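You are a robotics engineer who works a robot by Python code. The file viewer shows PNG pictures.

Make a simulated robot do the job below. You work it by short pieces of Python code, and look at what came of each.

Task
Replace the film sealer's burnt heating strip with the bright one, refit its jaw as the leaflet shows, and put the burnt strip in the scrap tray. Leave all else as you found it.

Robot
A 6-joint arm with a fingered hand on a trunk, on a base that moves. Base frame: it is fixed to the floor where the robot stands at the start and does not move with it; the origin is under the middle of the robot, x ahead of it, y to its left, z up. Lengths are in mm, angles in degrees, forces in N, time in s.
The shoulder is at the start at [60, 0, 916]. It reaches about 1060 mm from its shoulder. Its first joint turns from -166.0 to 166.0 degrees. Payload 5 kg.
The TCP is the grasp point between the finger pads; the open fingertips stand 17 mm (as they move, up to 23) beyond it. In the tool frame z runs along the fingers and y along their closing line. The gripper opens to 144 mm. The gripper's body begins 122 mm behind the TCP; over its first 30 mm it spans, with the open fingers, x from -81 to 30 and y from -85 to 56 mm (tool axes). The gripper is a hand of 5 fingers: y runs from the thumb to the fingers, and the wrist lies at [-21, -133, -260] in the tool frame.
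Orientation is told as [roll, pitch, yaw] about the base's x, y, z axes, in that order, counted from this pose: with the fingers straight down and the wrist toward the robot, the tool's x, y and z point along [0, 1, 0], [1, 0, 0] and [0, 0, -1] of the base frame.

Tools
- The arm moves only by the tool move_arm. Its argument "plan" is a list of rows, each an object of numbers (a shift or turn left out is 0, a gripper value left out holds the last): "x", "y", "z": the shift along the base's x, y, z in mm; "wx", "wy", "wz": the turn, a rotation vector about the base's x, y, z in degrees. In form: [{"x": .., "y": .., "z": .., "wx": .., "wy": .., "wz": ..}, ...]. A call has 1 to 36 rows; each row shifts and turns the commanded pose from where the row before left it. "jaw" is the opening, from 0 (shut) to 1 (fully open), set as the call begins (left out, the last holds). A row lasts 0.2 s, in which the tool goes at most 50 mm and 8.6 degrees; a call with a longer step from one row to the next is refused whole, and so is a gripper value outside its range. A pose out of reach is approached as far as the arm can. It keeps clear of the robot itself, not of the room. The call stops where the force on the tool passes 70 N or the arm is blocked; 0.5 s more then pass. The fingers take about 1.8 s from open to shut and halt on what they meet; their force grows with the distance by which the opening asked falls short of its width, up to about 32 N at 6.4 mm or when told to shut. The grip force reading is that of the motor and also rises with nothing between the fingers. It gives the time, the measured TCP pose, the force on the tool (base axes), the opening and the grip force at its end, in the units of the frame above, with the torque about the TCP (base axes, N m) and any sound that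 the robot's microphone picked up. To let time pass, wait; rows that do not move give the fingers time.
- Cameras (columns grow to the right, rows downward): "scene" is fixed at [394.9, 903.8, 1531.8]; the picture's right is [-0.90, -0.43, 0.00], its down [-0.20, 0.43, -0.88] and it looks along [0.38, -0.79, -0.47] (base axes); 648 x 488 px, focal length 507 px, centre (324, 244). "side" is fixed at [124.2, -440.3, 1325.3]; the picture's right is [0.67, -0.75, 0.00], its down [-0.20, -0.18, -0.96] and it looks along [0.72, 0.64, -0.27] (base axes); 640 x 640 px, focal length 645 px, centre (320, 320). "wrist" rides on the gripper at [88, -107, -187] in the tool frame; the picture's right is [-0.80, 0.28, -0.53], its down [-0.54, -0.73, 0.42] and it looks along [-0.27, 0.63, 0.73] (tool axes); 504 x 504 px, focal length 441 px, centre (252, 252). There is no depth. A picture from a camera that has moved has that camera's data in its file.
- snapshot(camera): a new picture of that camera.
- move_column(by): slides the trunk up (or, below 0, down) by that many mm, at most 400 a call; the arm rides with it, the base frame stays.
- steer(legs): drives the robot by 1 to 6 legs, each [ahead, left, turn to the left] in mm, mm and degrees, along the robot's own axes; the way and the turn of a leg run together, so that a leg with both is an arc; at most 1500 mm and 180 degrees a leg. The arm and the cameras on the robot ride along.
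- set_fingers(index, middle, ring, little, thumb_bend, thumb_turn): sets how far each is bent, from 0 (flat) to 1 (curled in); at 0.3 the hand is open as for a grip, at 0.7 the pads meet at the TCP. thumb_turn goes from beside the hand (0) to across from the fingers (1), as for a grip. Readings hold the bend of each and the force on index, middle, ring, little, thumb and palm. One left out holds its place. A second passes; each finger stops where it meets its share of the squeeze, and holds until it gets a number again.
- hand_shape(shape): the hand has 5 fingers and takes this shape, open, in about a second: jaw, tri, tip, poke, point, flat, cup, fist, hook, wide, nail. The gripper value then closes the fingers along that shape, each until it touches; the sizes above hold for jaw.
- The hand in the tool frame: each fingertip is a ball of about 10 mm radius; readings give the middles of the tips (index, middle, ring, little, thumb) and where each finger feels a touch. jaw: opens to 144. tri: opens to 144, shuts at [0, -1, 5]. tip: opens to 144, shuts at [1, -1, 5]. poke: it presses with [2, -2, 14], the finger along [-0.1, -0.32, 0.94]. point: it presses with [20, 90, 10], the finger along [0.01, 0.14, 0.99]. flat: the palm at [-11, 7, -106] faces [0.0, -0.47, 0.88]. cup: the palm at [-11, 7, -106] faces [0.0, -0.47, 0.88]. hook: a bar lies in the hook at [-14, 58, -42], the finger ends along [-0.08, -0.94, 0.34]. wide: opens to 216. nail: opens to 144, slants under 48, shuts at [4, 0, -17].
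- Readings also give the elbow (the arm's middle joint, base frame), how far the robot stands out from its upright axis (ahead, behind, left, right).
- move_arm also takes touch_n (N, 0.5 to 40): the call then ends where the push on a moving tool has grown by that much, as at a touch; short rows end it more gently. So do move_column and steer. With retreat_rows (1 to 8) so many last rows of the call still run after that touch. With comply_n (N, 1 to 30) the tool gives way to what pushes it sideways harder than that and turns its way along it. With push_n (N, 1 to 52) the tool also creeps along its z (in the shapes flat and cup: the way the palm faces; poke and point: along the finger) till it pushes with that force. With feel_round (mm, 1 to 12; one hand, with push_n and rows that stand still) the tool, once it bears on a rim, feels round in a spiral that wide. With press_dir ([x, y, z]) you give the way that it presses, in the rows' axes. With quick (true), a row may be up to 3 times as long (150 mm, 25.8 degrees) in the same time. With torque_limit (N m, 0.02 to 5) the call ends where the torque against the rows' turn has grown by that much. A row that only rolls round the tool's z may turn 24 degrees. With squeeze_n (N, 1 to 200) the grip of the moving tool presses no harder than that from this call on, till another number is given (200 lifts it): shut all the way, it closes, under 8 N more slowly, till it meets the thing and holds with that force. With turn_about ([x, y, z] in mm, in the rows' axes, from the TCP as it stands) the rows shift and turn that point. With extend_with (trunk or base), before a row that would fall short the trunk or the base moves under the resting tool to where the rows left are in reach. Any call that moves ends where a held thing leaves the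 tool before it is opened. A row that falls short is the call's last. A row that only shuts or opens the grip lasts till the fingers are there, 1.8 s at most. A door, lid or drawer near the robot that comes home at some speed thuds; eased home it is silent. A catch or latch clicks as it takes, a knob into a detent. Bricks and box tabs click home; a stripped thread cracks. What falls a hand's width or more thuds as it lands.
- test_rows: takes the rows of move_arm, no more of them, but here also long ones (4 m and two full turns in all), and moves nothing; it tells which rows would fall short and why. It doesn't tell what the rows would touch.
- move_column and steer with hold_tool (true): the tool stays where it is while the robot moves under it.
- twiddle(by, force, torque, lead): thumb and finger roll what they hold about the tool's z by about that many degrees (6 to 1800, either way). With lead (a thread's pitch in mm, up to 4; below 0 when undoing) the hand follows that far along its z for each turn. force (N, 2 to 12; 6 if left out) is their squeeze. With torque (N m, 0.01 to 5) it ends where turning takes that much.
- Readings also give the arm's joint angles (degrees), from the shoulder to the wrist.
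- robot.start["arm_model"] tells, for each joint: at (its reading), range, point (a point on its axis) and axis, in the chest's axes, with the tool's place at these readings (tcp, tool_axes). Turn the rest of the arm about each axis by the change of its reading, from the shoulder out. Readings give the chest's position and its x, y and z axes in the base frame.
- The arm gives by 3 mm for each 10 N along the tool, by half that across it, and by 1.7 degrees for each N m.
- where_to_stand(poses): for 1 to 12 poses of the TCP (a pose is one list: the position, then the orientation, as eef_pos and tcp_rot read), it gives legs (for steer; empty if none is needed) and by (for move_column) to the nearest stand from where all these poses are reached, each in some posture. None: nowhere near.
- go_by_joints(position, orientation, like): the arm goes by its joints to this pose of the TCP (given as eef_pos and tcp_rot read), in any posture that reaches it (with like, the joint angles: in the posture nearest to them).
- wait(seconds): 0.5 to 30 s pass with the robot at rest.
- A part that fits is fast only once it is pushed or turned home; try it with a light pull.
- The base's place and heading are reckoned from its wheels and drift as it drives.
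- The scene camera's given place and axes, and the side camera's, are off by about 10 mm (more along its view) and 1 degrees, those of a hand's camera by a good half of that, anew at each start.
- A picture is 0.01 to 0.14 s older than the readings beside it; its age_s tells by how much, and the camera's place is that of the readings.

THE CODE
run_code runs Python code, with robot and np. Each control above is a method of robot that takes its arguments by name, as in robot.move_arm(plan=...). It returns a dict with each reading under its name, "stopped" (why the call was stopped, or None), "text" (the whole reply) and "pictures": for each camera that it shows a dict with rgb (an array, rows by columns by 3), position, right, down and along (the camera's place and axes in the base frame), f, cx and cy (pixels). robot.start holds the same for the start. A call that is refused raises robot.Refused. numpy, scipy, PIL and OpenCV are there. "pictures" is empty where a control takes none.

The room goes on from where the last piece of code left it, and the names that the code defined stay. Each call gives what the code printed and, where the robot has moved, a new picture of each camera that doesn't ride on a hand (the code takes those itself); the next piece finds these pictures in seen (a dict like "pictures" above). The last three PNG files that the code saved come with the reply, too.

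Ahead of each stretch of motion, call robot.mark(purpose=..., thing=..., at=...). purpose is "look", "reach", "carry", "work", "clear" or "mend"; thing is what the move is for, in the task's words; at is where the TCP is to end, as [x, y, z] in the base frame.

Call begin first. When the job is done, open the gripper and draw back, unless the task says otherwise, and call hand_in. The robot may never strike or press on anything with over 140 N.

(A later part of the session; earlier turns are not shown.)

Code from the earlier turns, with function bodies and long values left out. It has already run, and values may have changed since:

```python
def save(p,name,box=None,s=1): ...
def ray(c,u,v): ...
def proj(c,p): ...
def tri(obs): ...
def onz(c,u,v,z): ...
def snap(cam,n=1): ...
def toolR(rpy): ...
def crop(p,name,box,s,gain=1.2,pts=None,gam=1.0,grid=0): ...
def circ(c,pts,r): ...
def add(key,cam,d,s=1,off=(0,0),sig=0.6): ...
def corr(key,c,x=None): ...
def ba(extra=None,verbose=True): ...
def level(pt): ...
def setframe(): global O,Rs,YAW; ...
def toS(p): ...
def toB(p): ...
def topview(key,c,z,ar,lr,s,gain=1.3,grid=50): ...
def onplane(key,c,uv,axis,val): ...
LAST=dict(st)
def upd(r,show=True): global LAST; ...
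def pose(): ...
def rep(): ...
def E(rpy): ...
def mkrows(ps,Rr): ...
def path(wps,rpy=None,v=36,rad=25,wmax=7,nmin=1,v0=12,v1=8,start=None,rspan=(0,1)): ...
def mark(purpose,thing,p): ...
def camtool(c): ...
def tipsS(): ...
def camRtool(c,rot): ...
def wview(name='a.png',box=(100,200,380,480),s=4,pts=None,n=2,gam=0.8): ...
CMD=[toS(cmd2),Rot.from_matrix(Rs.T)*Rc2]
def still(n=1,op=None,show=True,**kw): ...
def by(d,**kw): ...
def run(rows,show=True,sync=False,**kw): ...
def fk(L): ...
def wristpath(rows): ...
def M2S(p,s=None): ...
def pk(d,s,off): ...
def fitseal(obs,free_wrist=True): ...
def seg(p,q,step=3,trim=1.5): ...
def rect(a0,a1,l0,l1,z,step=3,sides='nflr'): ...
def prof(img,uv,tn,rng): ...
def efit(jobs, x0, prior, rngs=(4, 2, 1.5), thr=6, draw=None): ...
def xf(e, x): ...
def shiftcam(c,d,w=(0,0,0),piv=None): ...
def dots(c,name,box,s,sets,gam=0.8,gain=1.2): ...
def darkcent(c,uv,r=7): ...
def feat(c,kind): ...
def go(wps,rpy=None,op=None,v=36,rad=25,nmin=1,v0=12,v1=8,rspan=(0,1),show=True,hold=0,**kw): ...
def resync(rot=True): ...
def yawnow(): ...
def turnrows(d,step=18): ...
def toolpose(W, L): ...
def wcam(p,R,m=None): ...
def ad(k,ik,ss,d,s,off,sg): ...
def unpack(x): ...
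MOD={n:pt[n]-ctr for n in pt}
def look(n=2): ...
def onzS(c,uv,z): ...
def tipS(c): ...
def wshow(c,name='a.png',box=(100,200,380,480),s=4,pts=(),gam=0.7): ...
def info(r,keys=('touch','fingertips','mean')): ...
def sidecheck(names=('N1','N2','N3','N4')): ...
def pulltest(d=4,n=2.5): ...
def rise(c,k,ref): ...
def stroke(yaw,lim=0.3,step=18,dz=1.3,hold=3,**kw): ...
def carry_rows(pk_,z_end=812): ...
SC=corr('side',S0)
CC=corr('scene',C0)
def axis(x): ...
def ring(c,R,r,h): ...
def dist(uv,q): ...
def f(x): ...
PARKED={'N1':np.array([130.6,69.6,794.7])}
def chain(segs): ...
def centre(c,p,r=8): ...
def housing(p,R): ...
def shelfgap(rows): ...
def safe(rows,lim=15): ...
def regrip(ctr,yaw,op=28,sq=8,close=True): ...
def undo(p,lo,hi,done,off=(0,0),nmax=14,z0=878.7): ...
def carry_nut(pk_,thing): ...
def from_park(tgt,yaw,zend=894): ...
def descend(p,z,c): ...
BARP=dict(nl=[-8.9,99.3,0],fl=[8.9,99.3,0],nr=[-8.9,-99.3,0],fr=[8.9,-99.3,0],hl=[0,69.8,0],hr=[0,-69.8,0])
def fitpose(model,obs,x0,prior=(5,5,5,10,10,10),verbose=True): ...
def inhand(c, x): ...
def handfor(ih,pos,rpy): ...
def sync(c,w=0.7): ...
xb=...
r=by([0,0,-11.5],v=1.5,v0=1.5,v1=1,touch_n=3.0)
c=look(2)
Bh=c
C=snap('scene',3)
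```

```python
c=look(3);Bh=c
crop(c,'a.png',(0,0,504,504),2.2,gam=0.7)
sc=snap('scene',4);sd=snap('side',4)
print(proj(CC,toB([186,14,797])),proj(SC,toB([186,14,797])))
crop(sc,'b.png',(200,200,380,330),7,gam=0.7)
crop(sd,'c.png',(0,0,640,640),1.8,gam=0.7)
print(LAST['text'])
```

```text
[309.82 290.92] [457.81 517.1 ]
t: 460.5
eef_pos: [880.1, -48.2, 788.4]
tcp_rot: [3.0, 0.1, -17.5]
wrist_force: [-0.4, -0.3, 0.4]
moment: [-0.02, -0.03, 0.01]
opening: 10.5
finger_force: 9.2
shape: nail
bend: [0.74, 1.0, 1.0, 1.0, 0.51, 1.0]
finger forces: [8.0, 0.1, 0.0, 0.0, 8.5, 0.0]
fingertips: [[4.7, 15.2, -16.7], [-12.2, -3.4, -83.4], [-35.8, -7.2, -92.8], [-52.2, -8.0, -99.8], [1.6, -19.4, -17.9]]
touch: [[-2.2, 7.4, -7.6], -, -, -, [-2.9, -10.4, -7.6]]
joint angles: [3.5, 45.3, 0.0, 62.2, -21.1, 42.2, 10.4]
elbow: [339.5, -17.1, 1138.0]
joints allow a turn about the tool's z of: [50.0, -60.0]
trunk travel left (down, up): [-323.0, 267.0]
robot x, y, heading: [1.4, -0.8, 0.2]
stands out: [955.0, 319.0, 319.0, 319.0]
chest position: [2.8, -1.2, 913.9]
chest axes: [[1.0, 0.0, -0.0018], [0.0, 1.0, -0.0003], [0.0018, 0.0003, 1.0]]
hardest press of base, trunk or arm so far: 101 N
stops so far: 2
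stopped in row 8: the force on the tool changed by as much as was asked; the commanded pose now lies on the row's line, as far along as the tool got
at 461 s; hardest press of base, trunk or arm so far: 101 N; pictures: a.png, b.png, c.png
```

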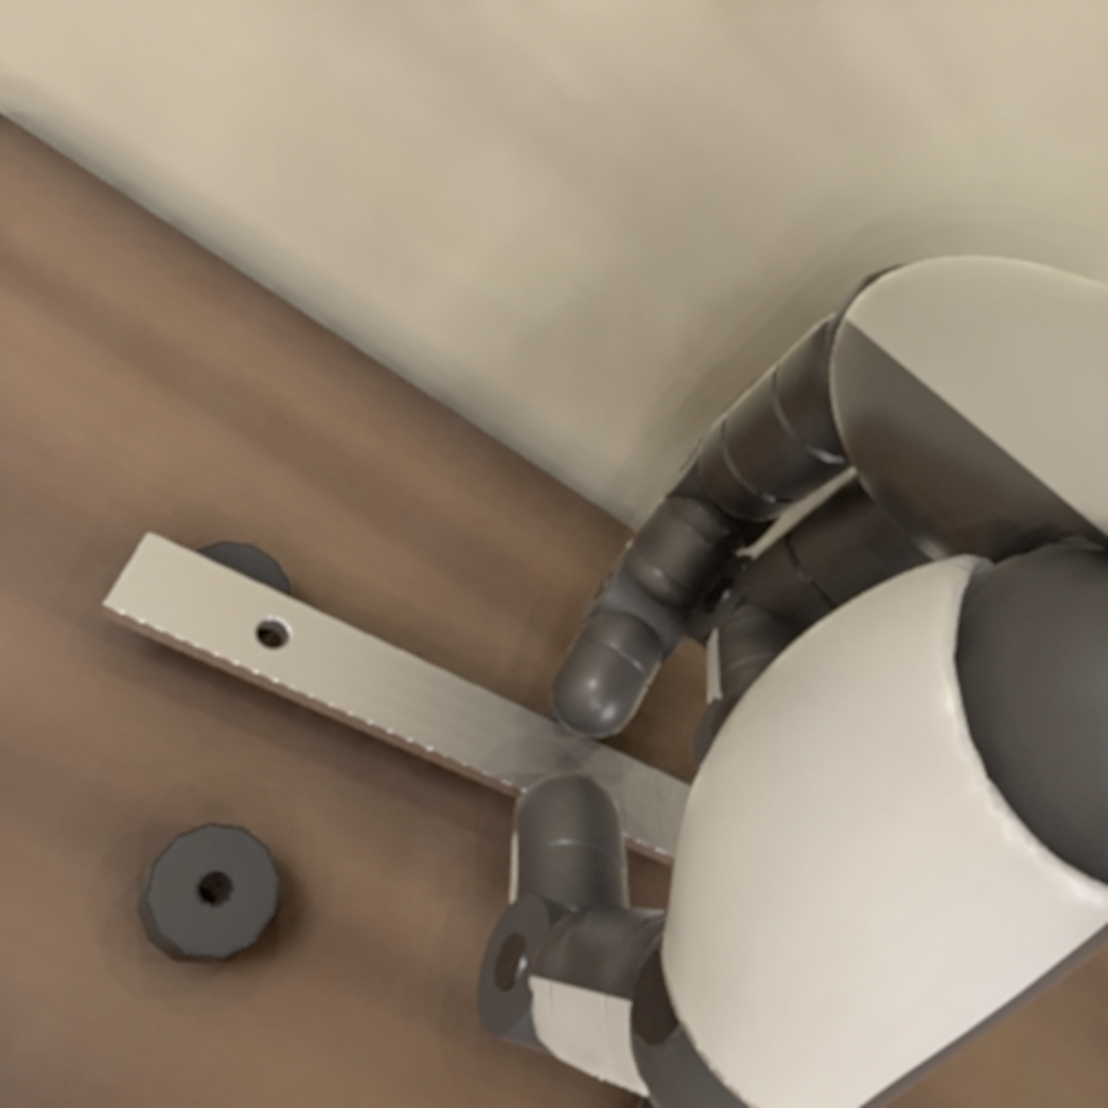

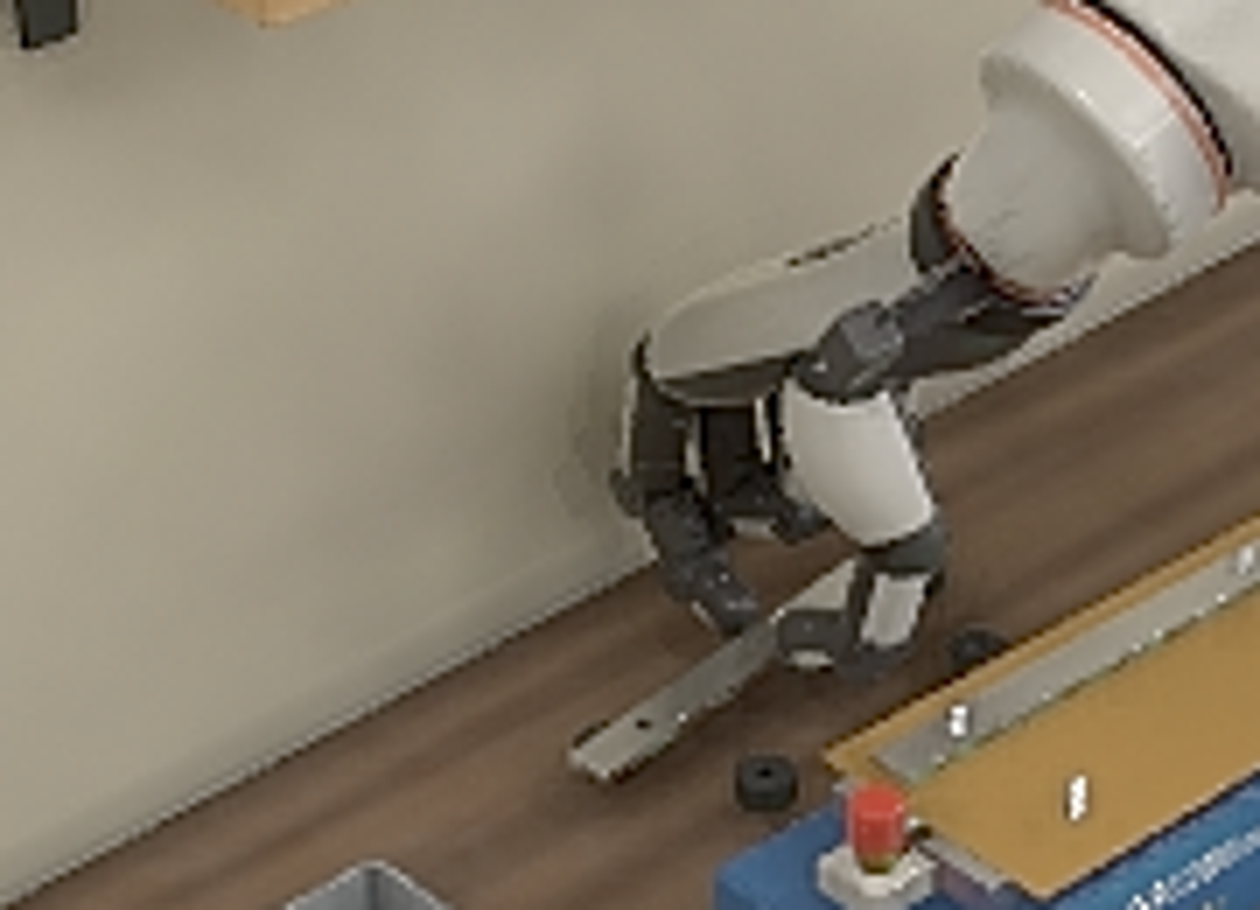

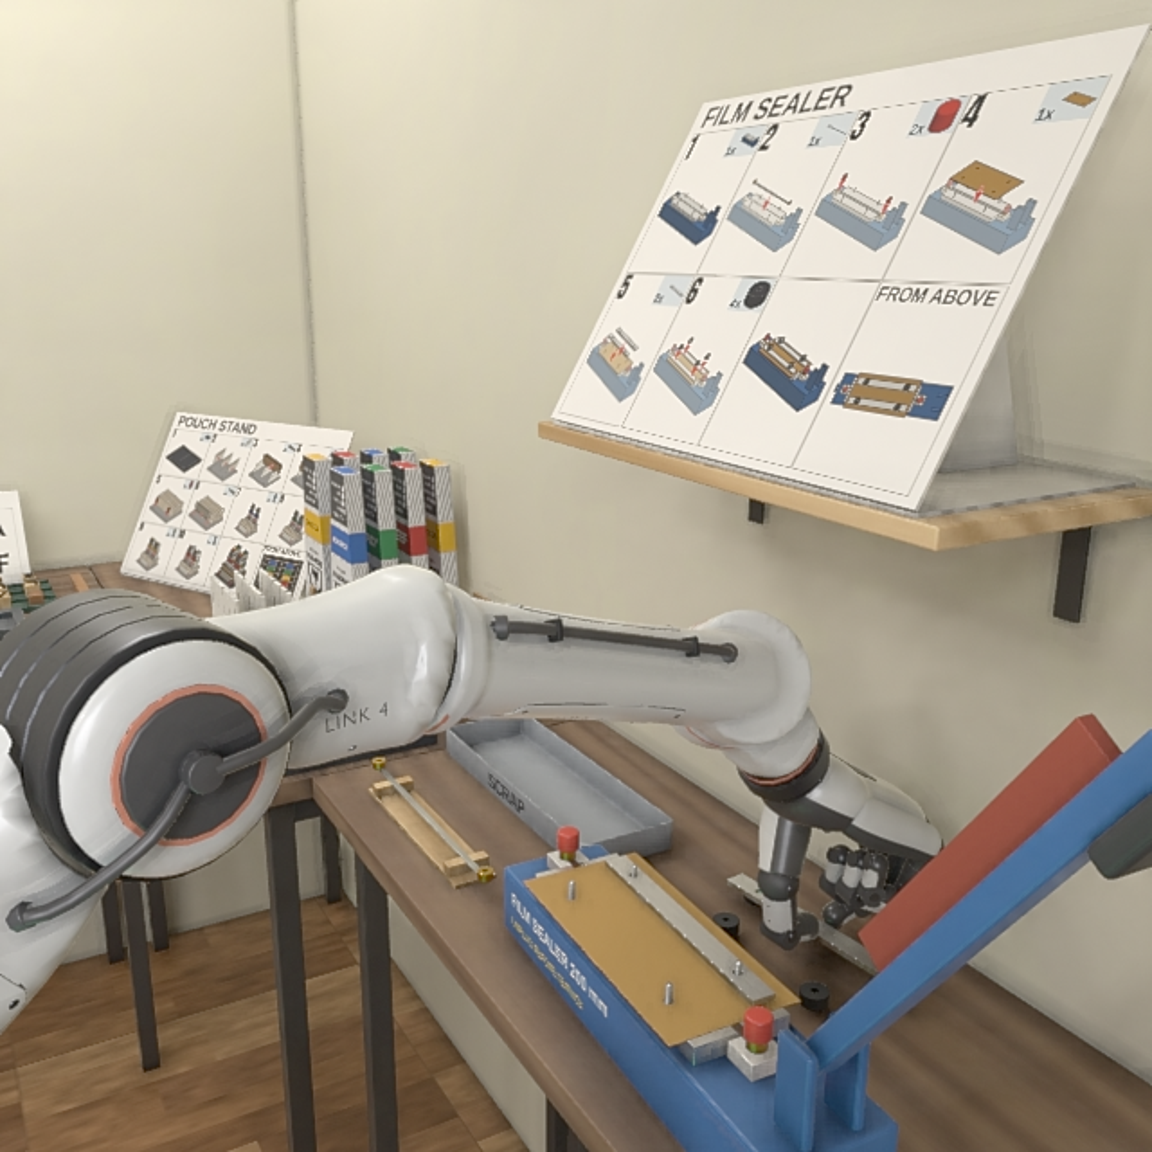

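```python
dw=pk(dict(nl=(150,399),fl=(217,294),hl=(398,440)),3.2,np.array([0,150]))
ds=pk(dict(hl=(270,634),nl=(212,705),fl=(162,678)),10,np.array([265,240]))
x=fitpose(BARP,[(c,dw),(CC,ds)],[185,13,800,0,0,2],prior=(10,10,3,3,3,10))
x=fitpose(BARP,[(c,dw)],[185,13,799.7,0,0,2],prior=(10,10,0.3,1,1,10))
for uv in [(105,603),(149,532),(274,632),(520,793),(690,785),(670,856)]:
    print(uv,onzS(c,np.array(uv)/2.2,799.7))
print('N1',onzS(c,np.array((215,888))/2.2,794.7))
pts=[proj(c,toB(p)) for p in [PARKED['N2']+10.7*np.array([np.cos(t),np.sin(t),0]) for t in np.arange(0,6.28,0.4)]]+[proj(c,toB(p)) for p in [PARKED['N1']+10.7*np.array([np.cos(t),np.sin(t),0]) for t in np.arange(0,6.28,0.4)]]
crop(c,'a.png',(30,220,330,450),4,gam=0.6,pts=pts)
sd2=dict(SC);sd2['rgb']=sd['rgb']
crop(sd2,'b.png',(390,470,520,580),9,gam=0.7,pts=[proj(SC,toB(PARKED[k])) for k in PARKED])
print(c['tcp'],tipS(c))
```

```text
pose [183.73  15.31 801.23  -1.58  -0.09   5.73] res [ 0.4  0.   0.   0.  -0.8 -0.1 -0.  -0.2  0.5 -0.1  0.  -0.2]
pose [184.29  15.2  799.76   0.08   0.22   6.44] res [ 0.6  0.1 -0.1 -0.3 -0.4  0.1]
(105, 603) [164.75 113.01 799.7 ]
(149, 532) [182.01 114.83 799.7 ]
(274, 632) [176.83  84.43 799.7 ]
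(520, 793) [173.08  24.46 799.7 ]
(690, 785) [196.15 -13.76 799.7 ]
(670, 856) [177.85 -13.17 799.7 ]
N1 [130.88  69.49 794.7 ]
[186.22  14.16 788.72] [[201.37  18.32 805.6 ]
 [183.42  -2.47 871.37]
 [180.2  -26.61 879.53]
 [179.8  -43.37 885.66]
 [166.86  14.37 806.73]]
at 461 s; hardest press of base, trunk or arm so far: 101 N; pictures: a.png, b.png
```

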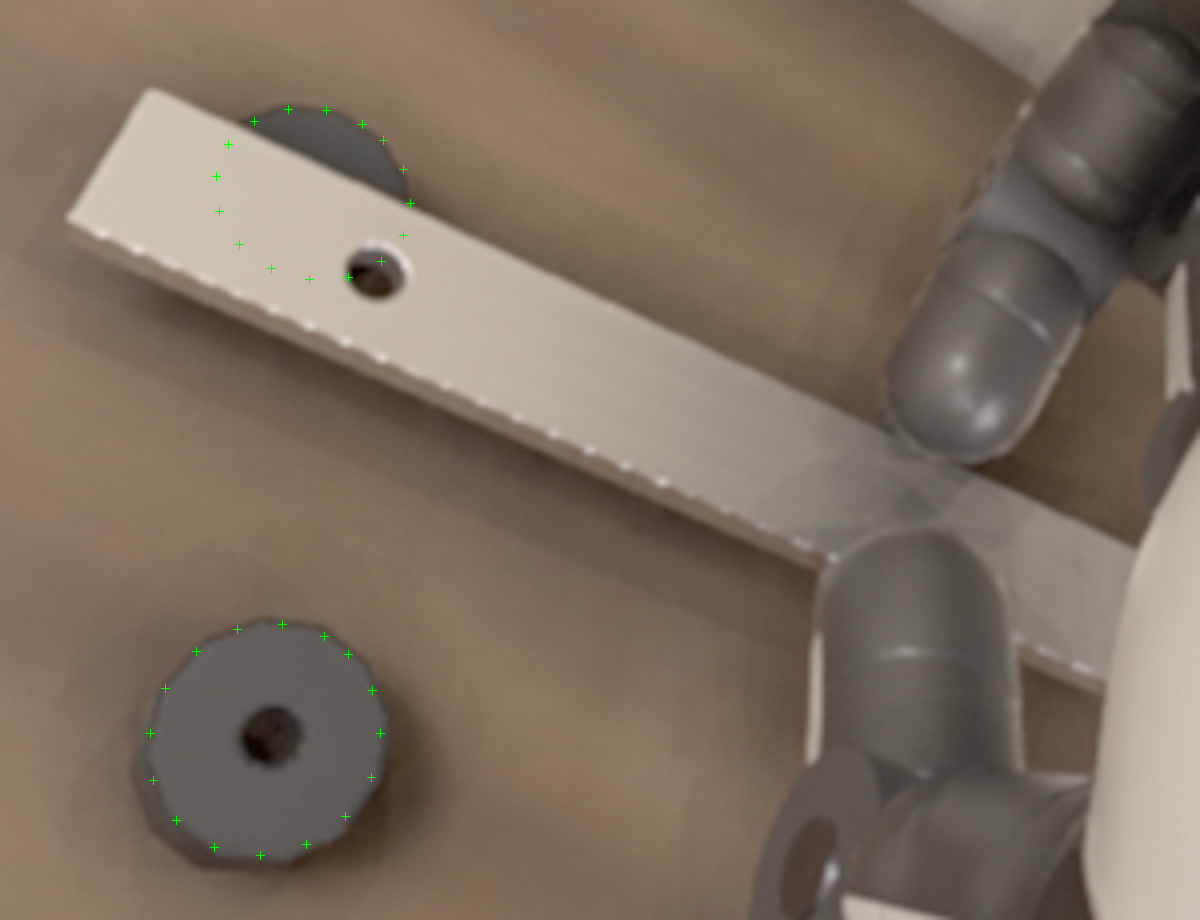

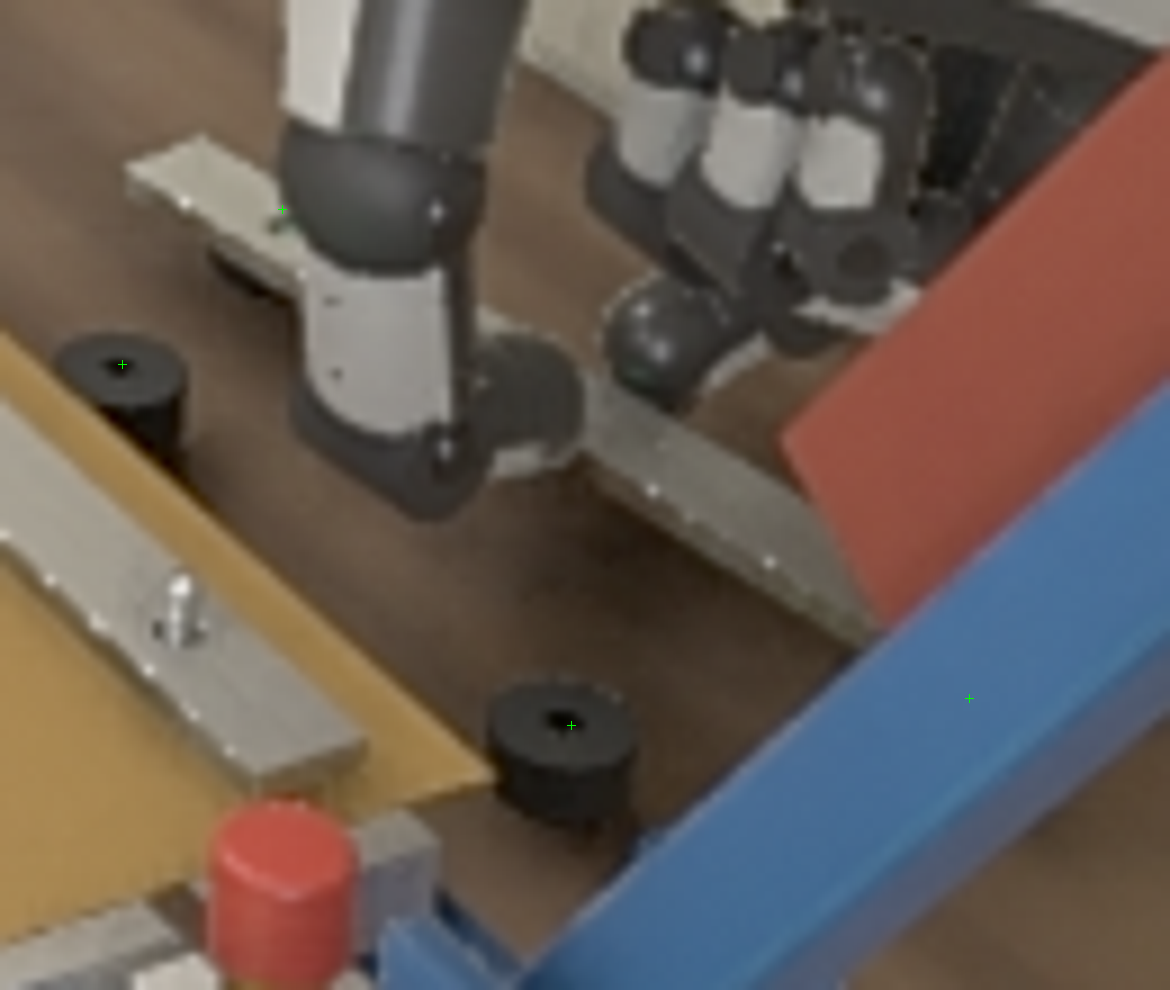

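```python
xb=np.array([184.2,15.2,799.8,0,0,6.3])
ih=inhand(c,xb);print(ih[0],ih[1].as_euler('xyz',degrees=True))
sync(c)
p,rpy=handfor(ih,[184.9,15.0,799.8],[0,0,0.8]);print(p,rpy,CMD[0])
mark('mend','clamp bar',p)
rows=chain([([CMD[0]+[0,0,3]],None,dict(v=3,v0=3,v1=3)),([p+[0,0,3]],rpy,dict(v=3,v0=3,v1=3,wmax=3,nmin=2))])+[dict(x=0)]
run(safe(rows),squeeze_n=9)
c=look(2);Bh=c
pts=[proj(c,toB(p_)) for p_ in [PARKED['N2']+10.7*np.array([np.cos(t),np.sin(t),0]) for t in np.arange(0,6.28,0.4)]]
crop(c,'a.png',(30,220,330,450),4,gam=0.6,pts=pts)
sc=snap('scene',4);crop(sc,'b.png',(265,240,365,330),10,gam=0.7)
```

```text
[-2.03  1.67 11.  ] [-3.01  0.11  4.99]
[186.81  13.77 788.72] [ 3.01  0.15 -4.19] [186.43  13.79 788.62]
t 461.6 S [185.62  11.7  793.3 ] rpy [ 2.8  -0.1  -3.86] F [ 0.03  0.22 -0.3 ] M [ 0.02 -0.06  0.  ] open 10.5 grip 8.5 ff [7.5, 0.1, 0.1, 0.1, 7.5, 0.1] STOP: None
   cmd [186.81  13.77 791.72] [ 3.01  0.15 -4.19]
at 462 s; hardest press of base, trunk or arm so far: 101 N; pictures: scene, side, a.png, b.png
```

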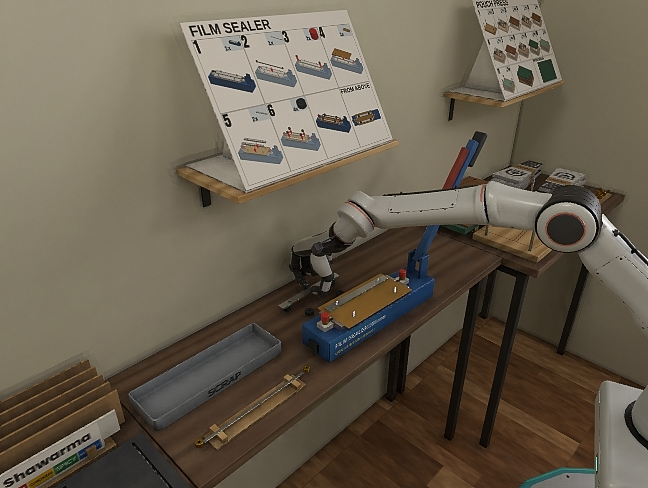

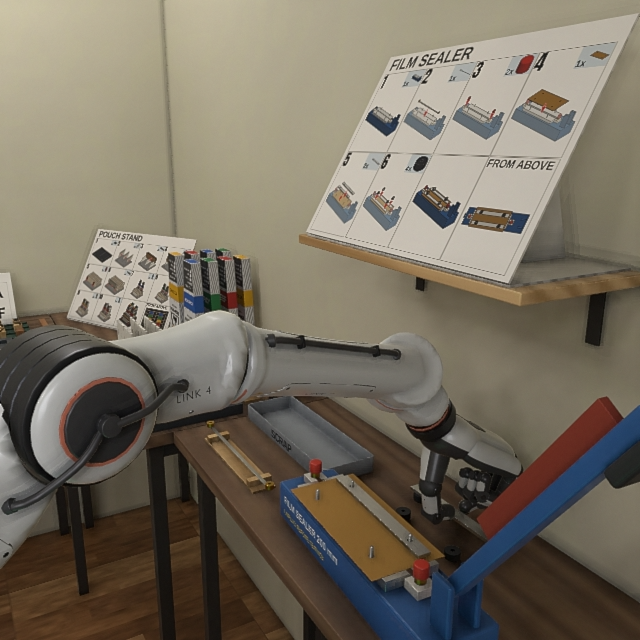

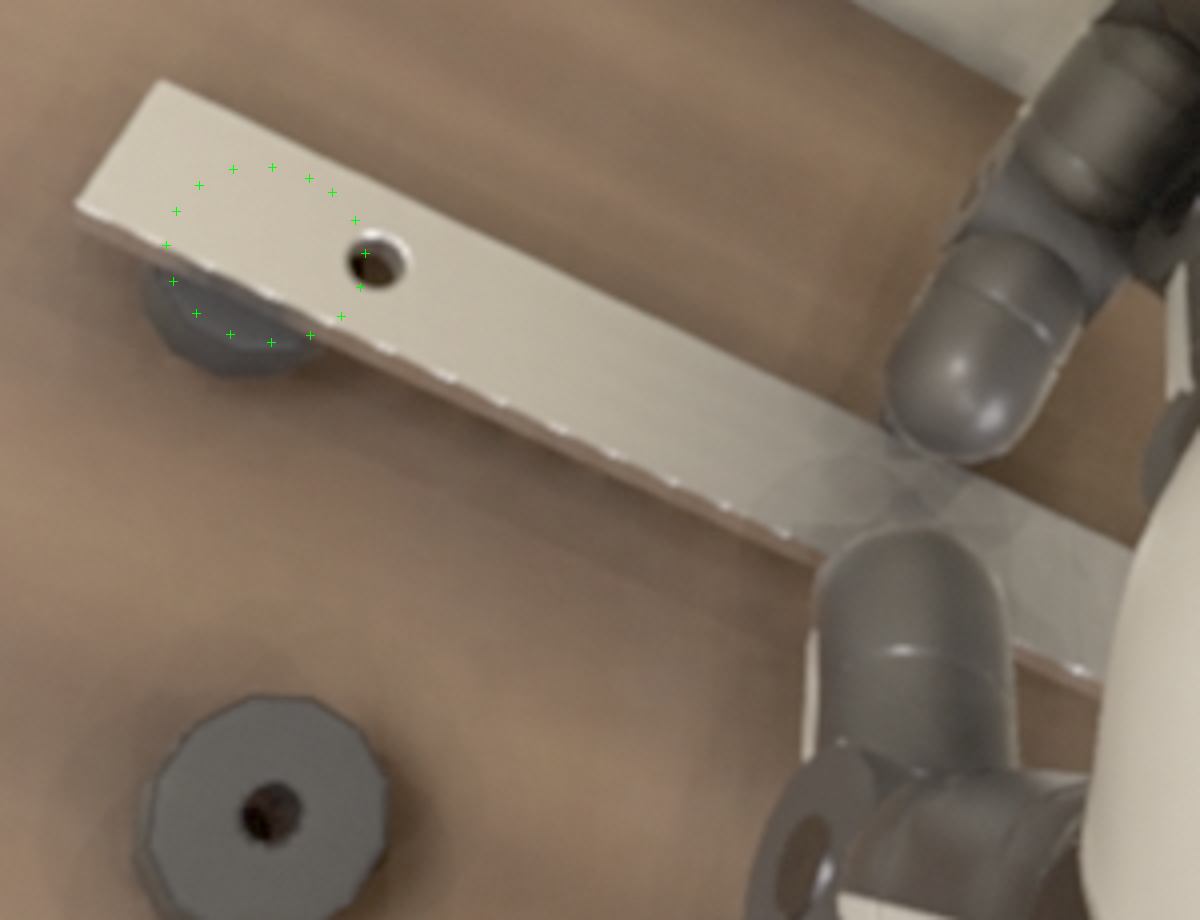

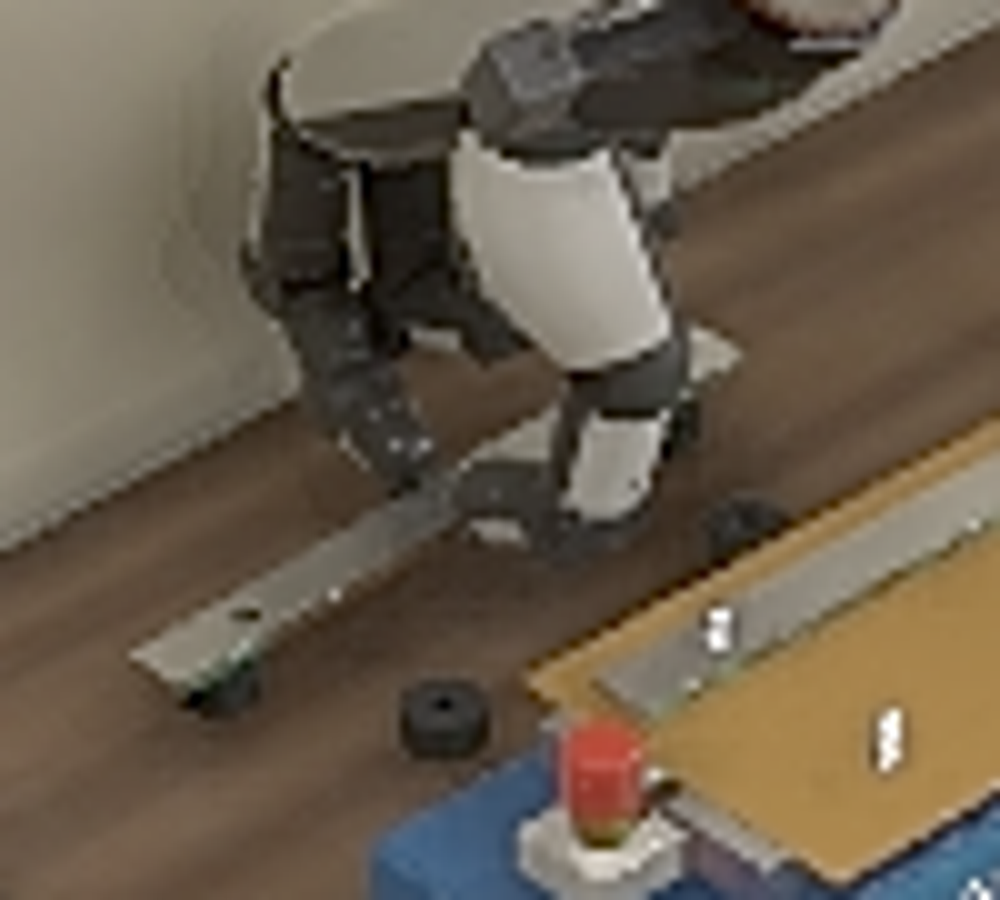

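```python
dw=pk(dict(nl=(76,203),fl=(161,79),hl=(379,258)),4,np.array([30,220]))
ds=pk(dict(hl=(247,615),nl=(180,686),fl=(130,657),nr=(743,355)),10,np.array([265,240]))
x=fitpose(BARP,[(c,dw),(CC,ds)],[185,13,804,0,0,1],prior=(10,10,3,3,3,10))
print(c['tcp'],inhand(c,x)[0],inhand(c,x)[1].as_euler('xyz',degrees=True))
```

```text
pose [185.05  14.63 801.93  -1.85   0.17  -0.83] res [ 0.5  0.   0.  -0.1 -1.2  0.3 -0.2 -0.  -0.1 -0.3  0.2 -0.5 -0.2 -0.3]
[185.81  12.9  793.22] [-0.88  2.11  8.62] [-4.74  0.38  3.08]
at 462 s; hardest press of base, trunk or arm so far: 101 N; pictures: none, as the robot has not moved
```

```python
mark('carry','clamp bar',[186.8,13.8,788.5])
rows=path([[186.8,13.8,786.5]],[3,0.1,-3.7],start=tuple(CMD),v=1.0,v0=1.5,v1=0.8)
run(rows,touch_n=1.0,squeeze_n=9)
c=look(2);Bh=c
print(c['tcp'])
pts=[proj(c,toB(p_)) for p_ in [PARKED['N2']+10.7*np.array([np.cos(t),np.sin(t),0]) for t in np.arange(0,6.28,0.4)]]
crop(c,'a.png',(30,220,330,450),4,gam=0.6,pts=pts)
sc=snap('scene',4);crop(sc,'b.png',(265,240,365,330),10,gam=0.7)
```

```text
t 463.2 S [186.52  13.07 788.7 ] rpy [ 2.9  -0.1  -3.86] F [-0.98 -0.23  0.3 ] M [-0.03  0.01  0.02] open 10.5 grip 9.0 ff [8.0, 0.0, 0.0, 0.0, 7.8, 0.0] STOP: stopped in row 6: the force on the tool changed by as much as was asked; the commanded pose now lies on the row's line, as far along as the tool got
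   cmd [186.8  13.8 788.7] [ 3.   0.1 -3.7]
[187.13  13.68 788.37]
at 463 s; hardest press of base, trunk or arm so far: 101 N; pictures: scene, side, a.png, b.png
```

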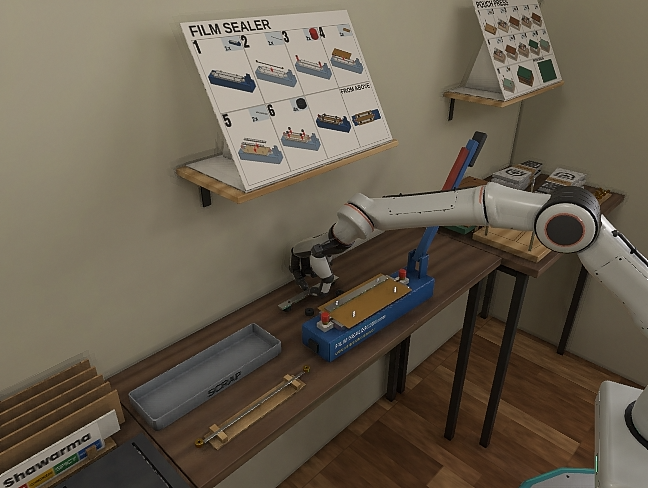

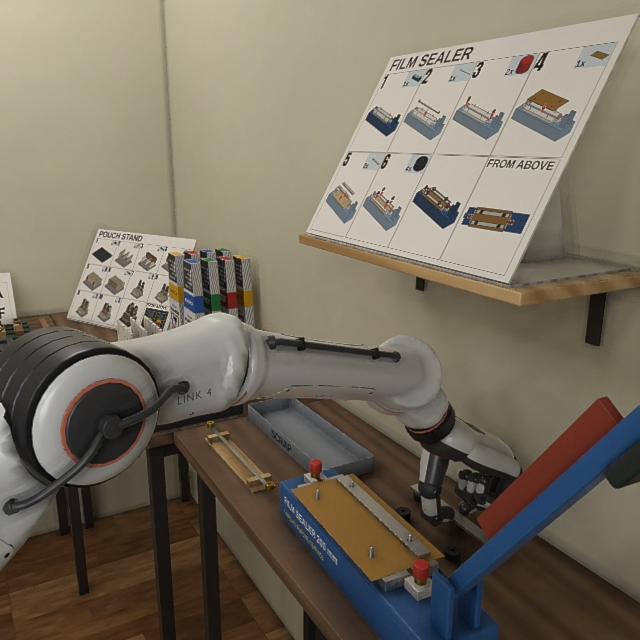

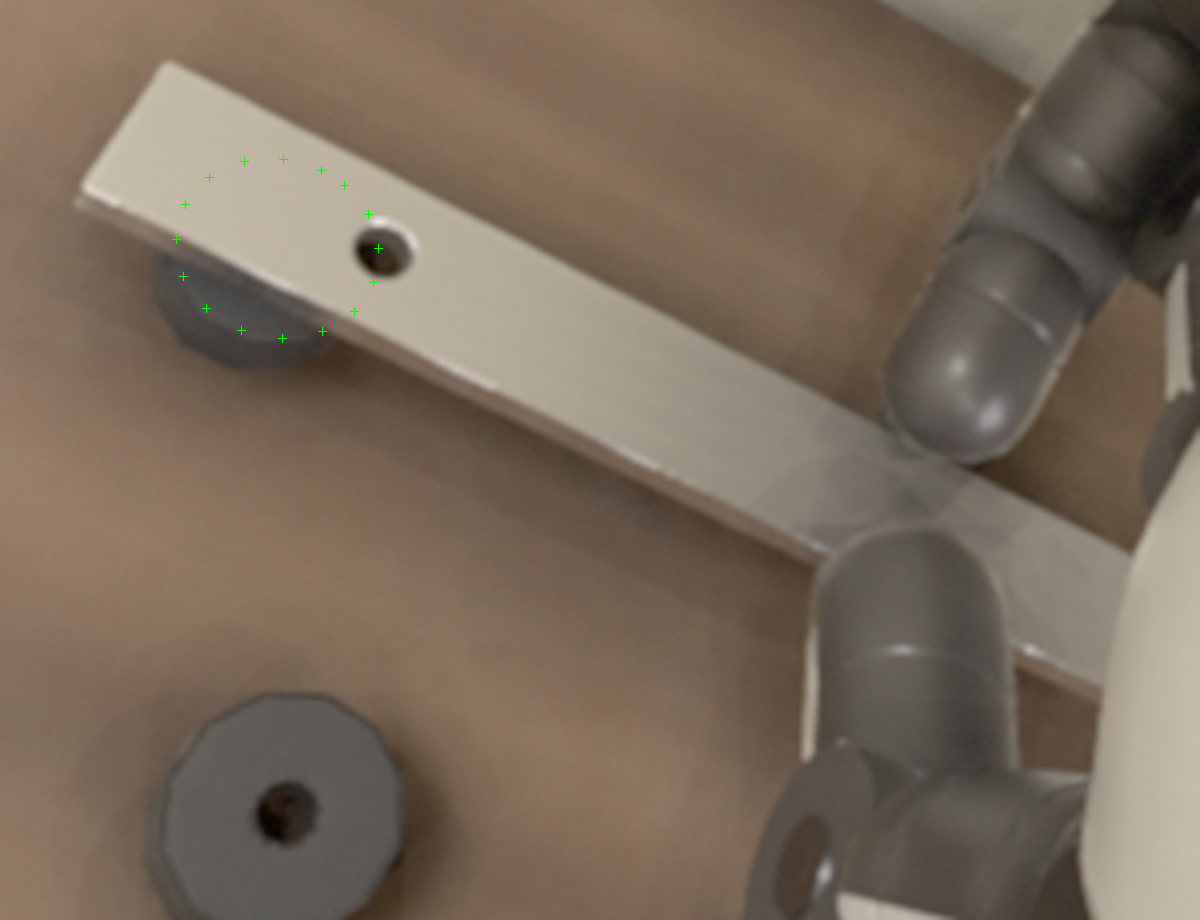

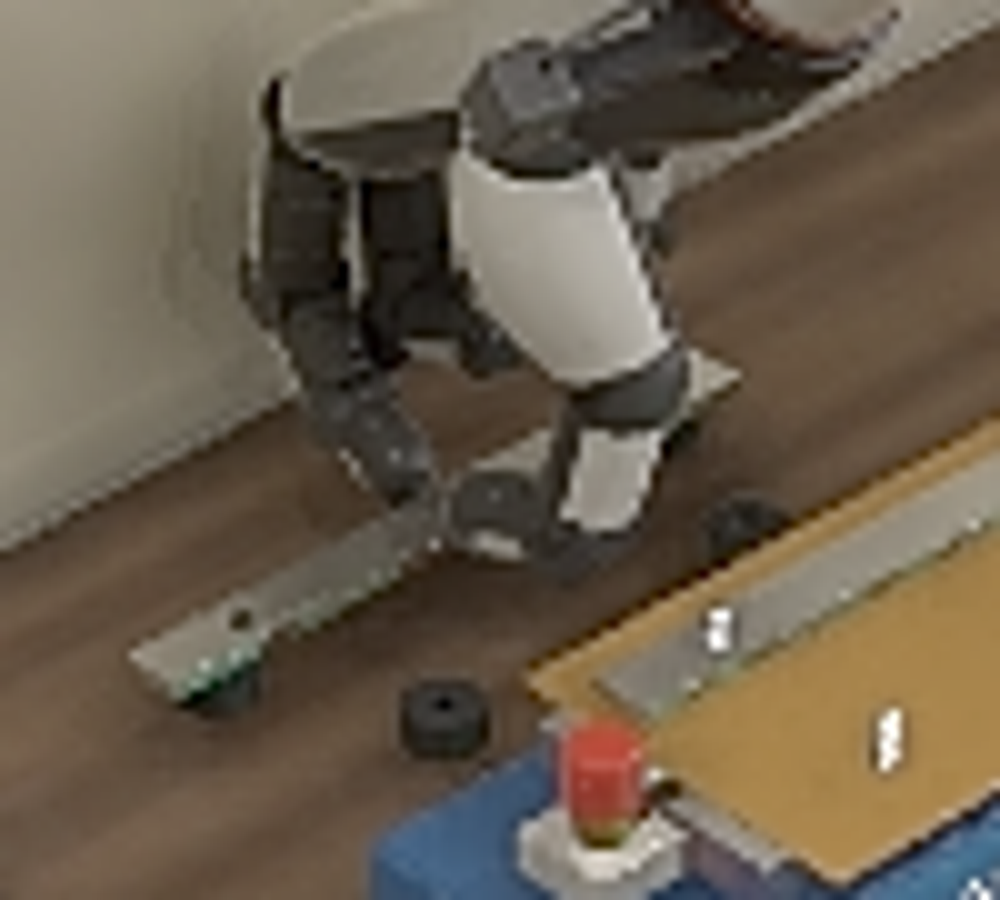

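```python
mark('clear','clamp bar',[186.8,13.8,806])
still(2,op=24)
c=look(1);wshow(c,'a.png',(30,220,330,450),3,gam=0.6)
BR=M2S([27,0,859.2]);print(BR)
tg=np.array([BR[0]+2.0,BR[1]+2.3,868])
mark('reach','clamp bar',[tg[0],tg[1],850])
rows=chain([([[186.8,13.8,815],[150,12,850],[128,10,893],[tg[0]+10,tg[1],893],tg],[0,0,-7.0],dict(v=34,v0=8,v1=7,rad=22,rspan=(0.1,0.8)))])+[dict(x=0)]
print(len(rows),shelfgap(rows))
run(safe(rows))
c=look(3);Bh=c
P=[M2S([27+s*8.9,t,859.2]) for s in(-1,1) for t in(99.3,60,20,-20)]+[M2S([27,69.8,859.2])]
wshow(c,'b.png',(30,200,380,480),3.4,pts=P)
sc=snap('scene',4);crop(sc,'c.png',(265,240,415,350),8,gam=0.7)
```

```text
t 464.8 S [186.56  12.97 788.5 ] rpy [ 2.9  -0.1  -3.86] F [ 0.51  0.07 -1.7 ] M [ 0.02 -0.   -0.01] open 24.7 grip 0.1 ff [0.1, 0.0, 0.0, 0.0, 0.0, 0.0] STOP: None
   cmd [186.8  13.8 788.7] [ 3.   0.1 -3.7]
[ 37.6    2.13 859.2 ]
12 [ 56.52  43.49  28.97  22.68  19.91  35.44  62.85  82.    99.   110.28 113.41 113.41]
t 467.4 S [ 39.63   4.49 868.5 ] rpy [ 0.   -0.4  -6.86] F [-0.41  0.28  0.2 ] M [ 0.01 -0.01  0.  ] open 24.7 grip 0.1 ff [0.0, 0.0, 0.0, 0.0, 0.0, 0.0] STOP: None
   cmd [ 39.6    4.43 868.  ] [ 0.  0. -7.]
at 467 s; hardest press of base, trunk or arm so far: 101 N; pictures: scene, side, a.png, b.png, c.png
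```

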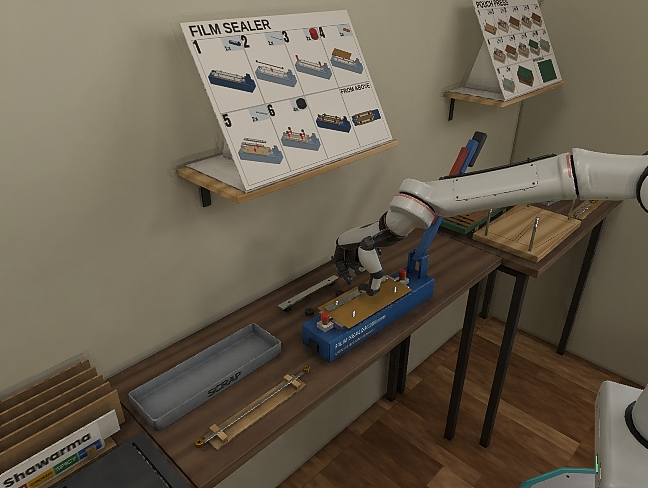

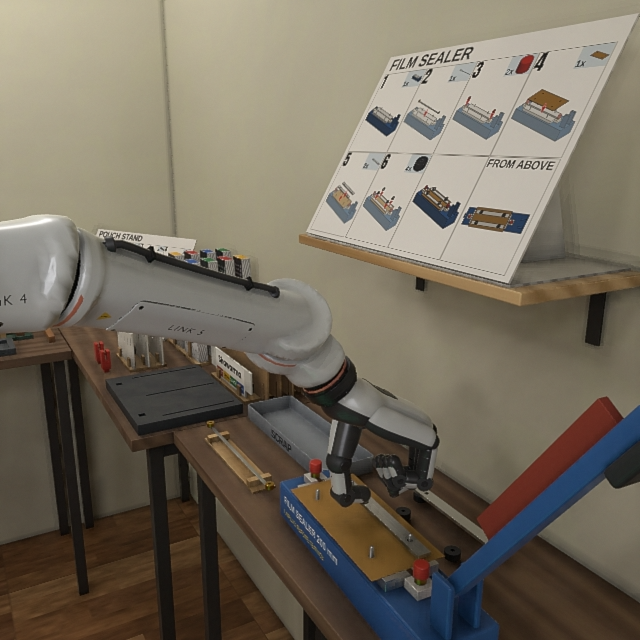

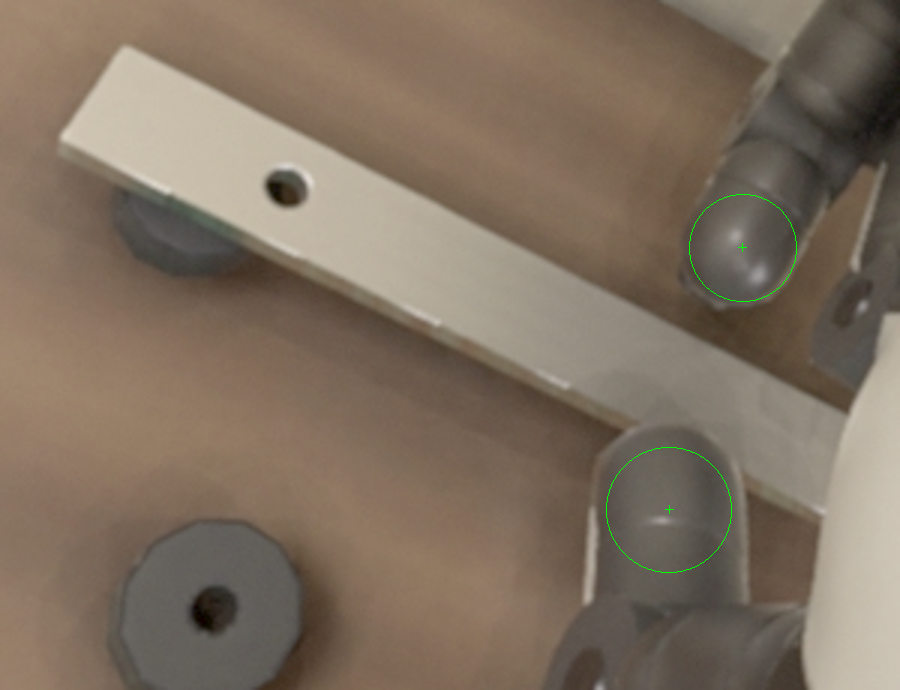

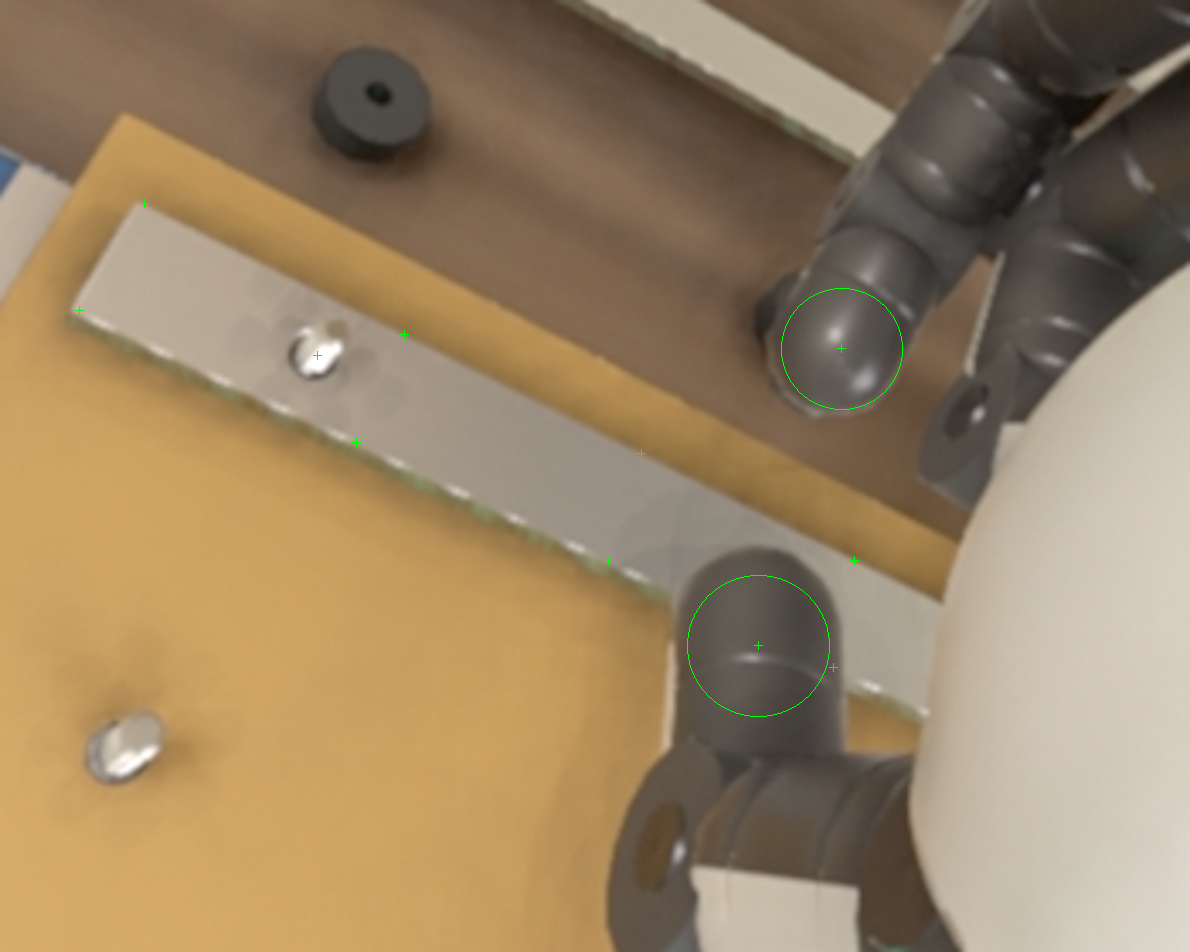

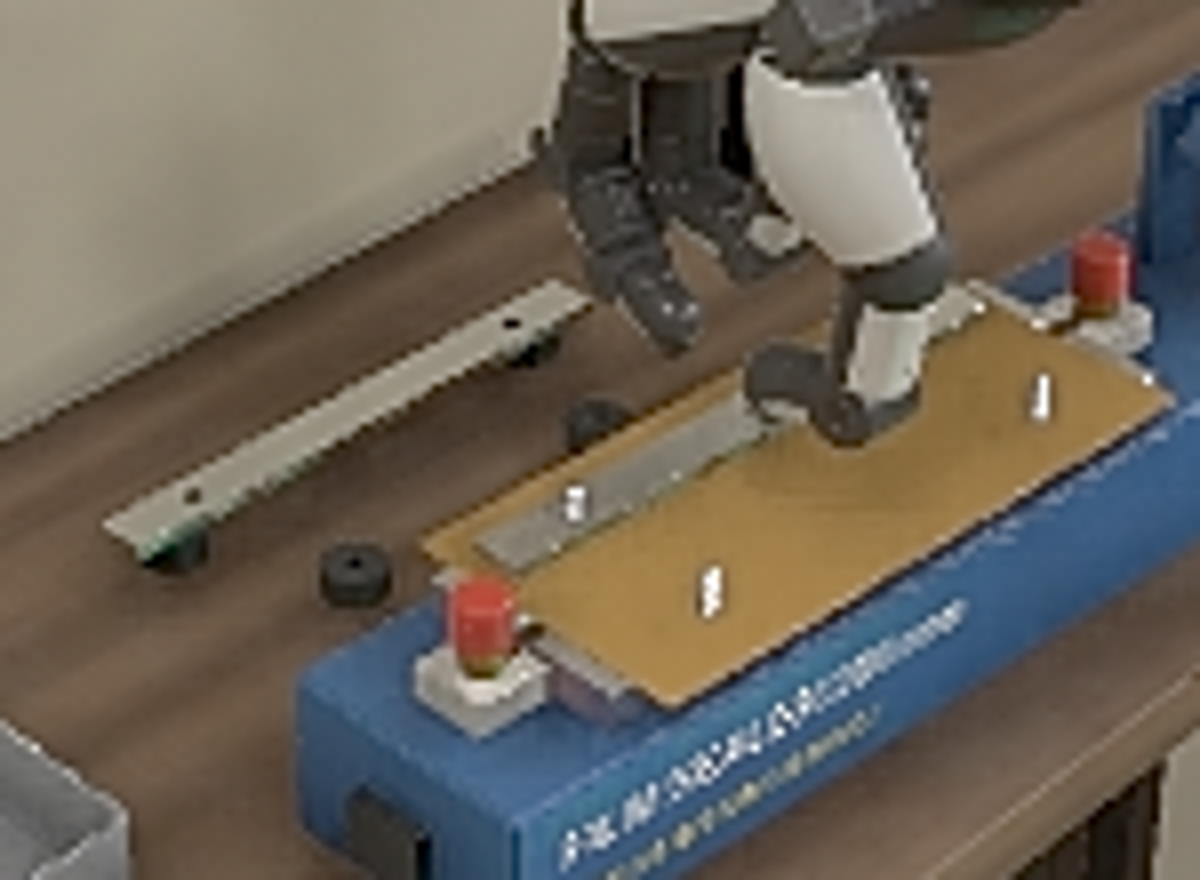

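```python
print({k:np.round(v,1) for k,v in MOD.items()})
sync(c)
tg=np.array([BR[0]+1.8,BR[1]+2.8,850])
rows=path([tg+[0,0,4]],[0,0,-7],start=tuple(CMD),v=7,v0=6,v1=4)
rows+=path([tg+[0,0,-2]],None,start=(tg+[0,0,4],E([0,0,-7])),v=1.2,v0=1.5,v1=1.2)
run(safe(rows),touch_n=2.0)
c=look(2);wshow(c,'a.png',(30,200,380,480),3.4,pts=P)
print(c['tcp'],tipS(c)[[0,4]],LAST['touch'] if 'touch' in LAST else None)
```

```text
{'Afr': array([-18.3, -99.4, 859.2]), 'Anl': array([-35.5,  99.5, 859.3]), 'Anr': array([-36. , -99.2, 859.2]), 'Bfr': array([ 35.5, -99.7, 859.2]), 'Bnl': array([ 18.2,  99.7, 859. ]), 'Bnr': array([ 19.1, -99.9, 859. ]), 'E1': array([-15.8, 219.8, 804.4]), 'Kfl': array([ 43.3, 158.8, 838.4]), 'Knl': array([-43. , 158. , 838.5]), 'Knlb': array([-43.6, 157. , 785.7]), 'L1': array([ 228. ,  269.3, 1444.4]), 'L2': array([ 228.4, -149.8, 1444.3]), 'L3': array([  79.2, -150.3, 1184.8]), 'L4': array([  78. ,  270.5, 1184.9]), 'N1': array([-27. ,  69.8, 873.6]), 'N2': array([ 27. ,  69.8, 873.6]), 'N3': array([-27. , -69.8, 873.6]), 'N4': array([ 27. , -69.8, 873.6]), 'RL': array([  0. , 129.3, 874.8]), 'RR': array([   0. , -129.3,  874.8]), 'Sfl': array([ 50.6, 107.5, 854.3]), 'Sfr': array([  49.6, -108.2,  854.3]), 'Snl': array([-49.5, 107.4, 854.3]), 'Snr': array([ -49.8, -108.1,  854.3]), 'Tfr': array([172.7, 207.2, 809. ]), 'Tnl': array([ 78.1, 510.9, 809. ]), 'Tnr': array([ 76. , 207.4, 808.9]), 'Afl': array([-17.6,  99.4, 859.5]), 'Bfl': array([ 36.2,  99.6, 859.7])}
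t 469.9 S [ 39.95   3.86 849.4 ] rpy [-0.1  -0.2  -6.96] F [0.28 0.1  0.5 ] M [ 0.02 -0.07  0.03] open 24.5 grip 0.0 ff [0.7, 0.1, 0.1, 0.0, 0.0, 0.1] STOP: stopped in row 8: the force on the tool changed by as much as was asked; the commanded pose now lies on the row's line, as far along as the tool got
   cmd [ 39.4    4.93 849.4 ] [ 0.  0. -7.]
[ 39.36   4.87 849.8 ] [[ 62.22   5.92 866.66]
 [ 14.72  10.54 868.03]] [[8.5, 15.9, -4.6], None, None, None, None]
at 470 s; hardest press of base, trunk or arm so far: 101 N; pictures: scene, side, a.png
```

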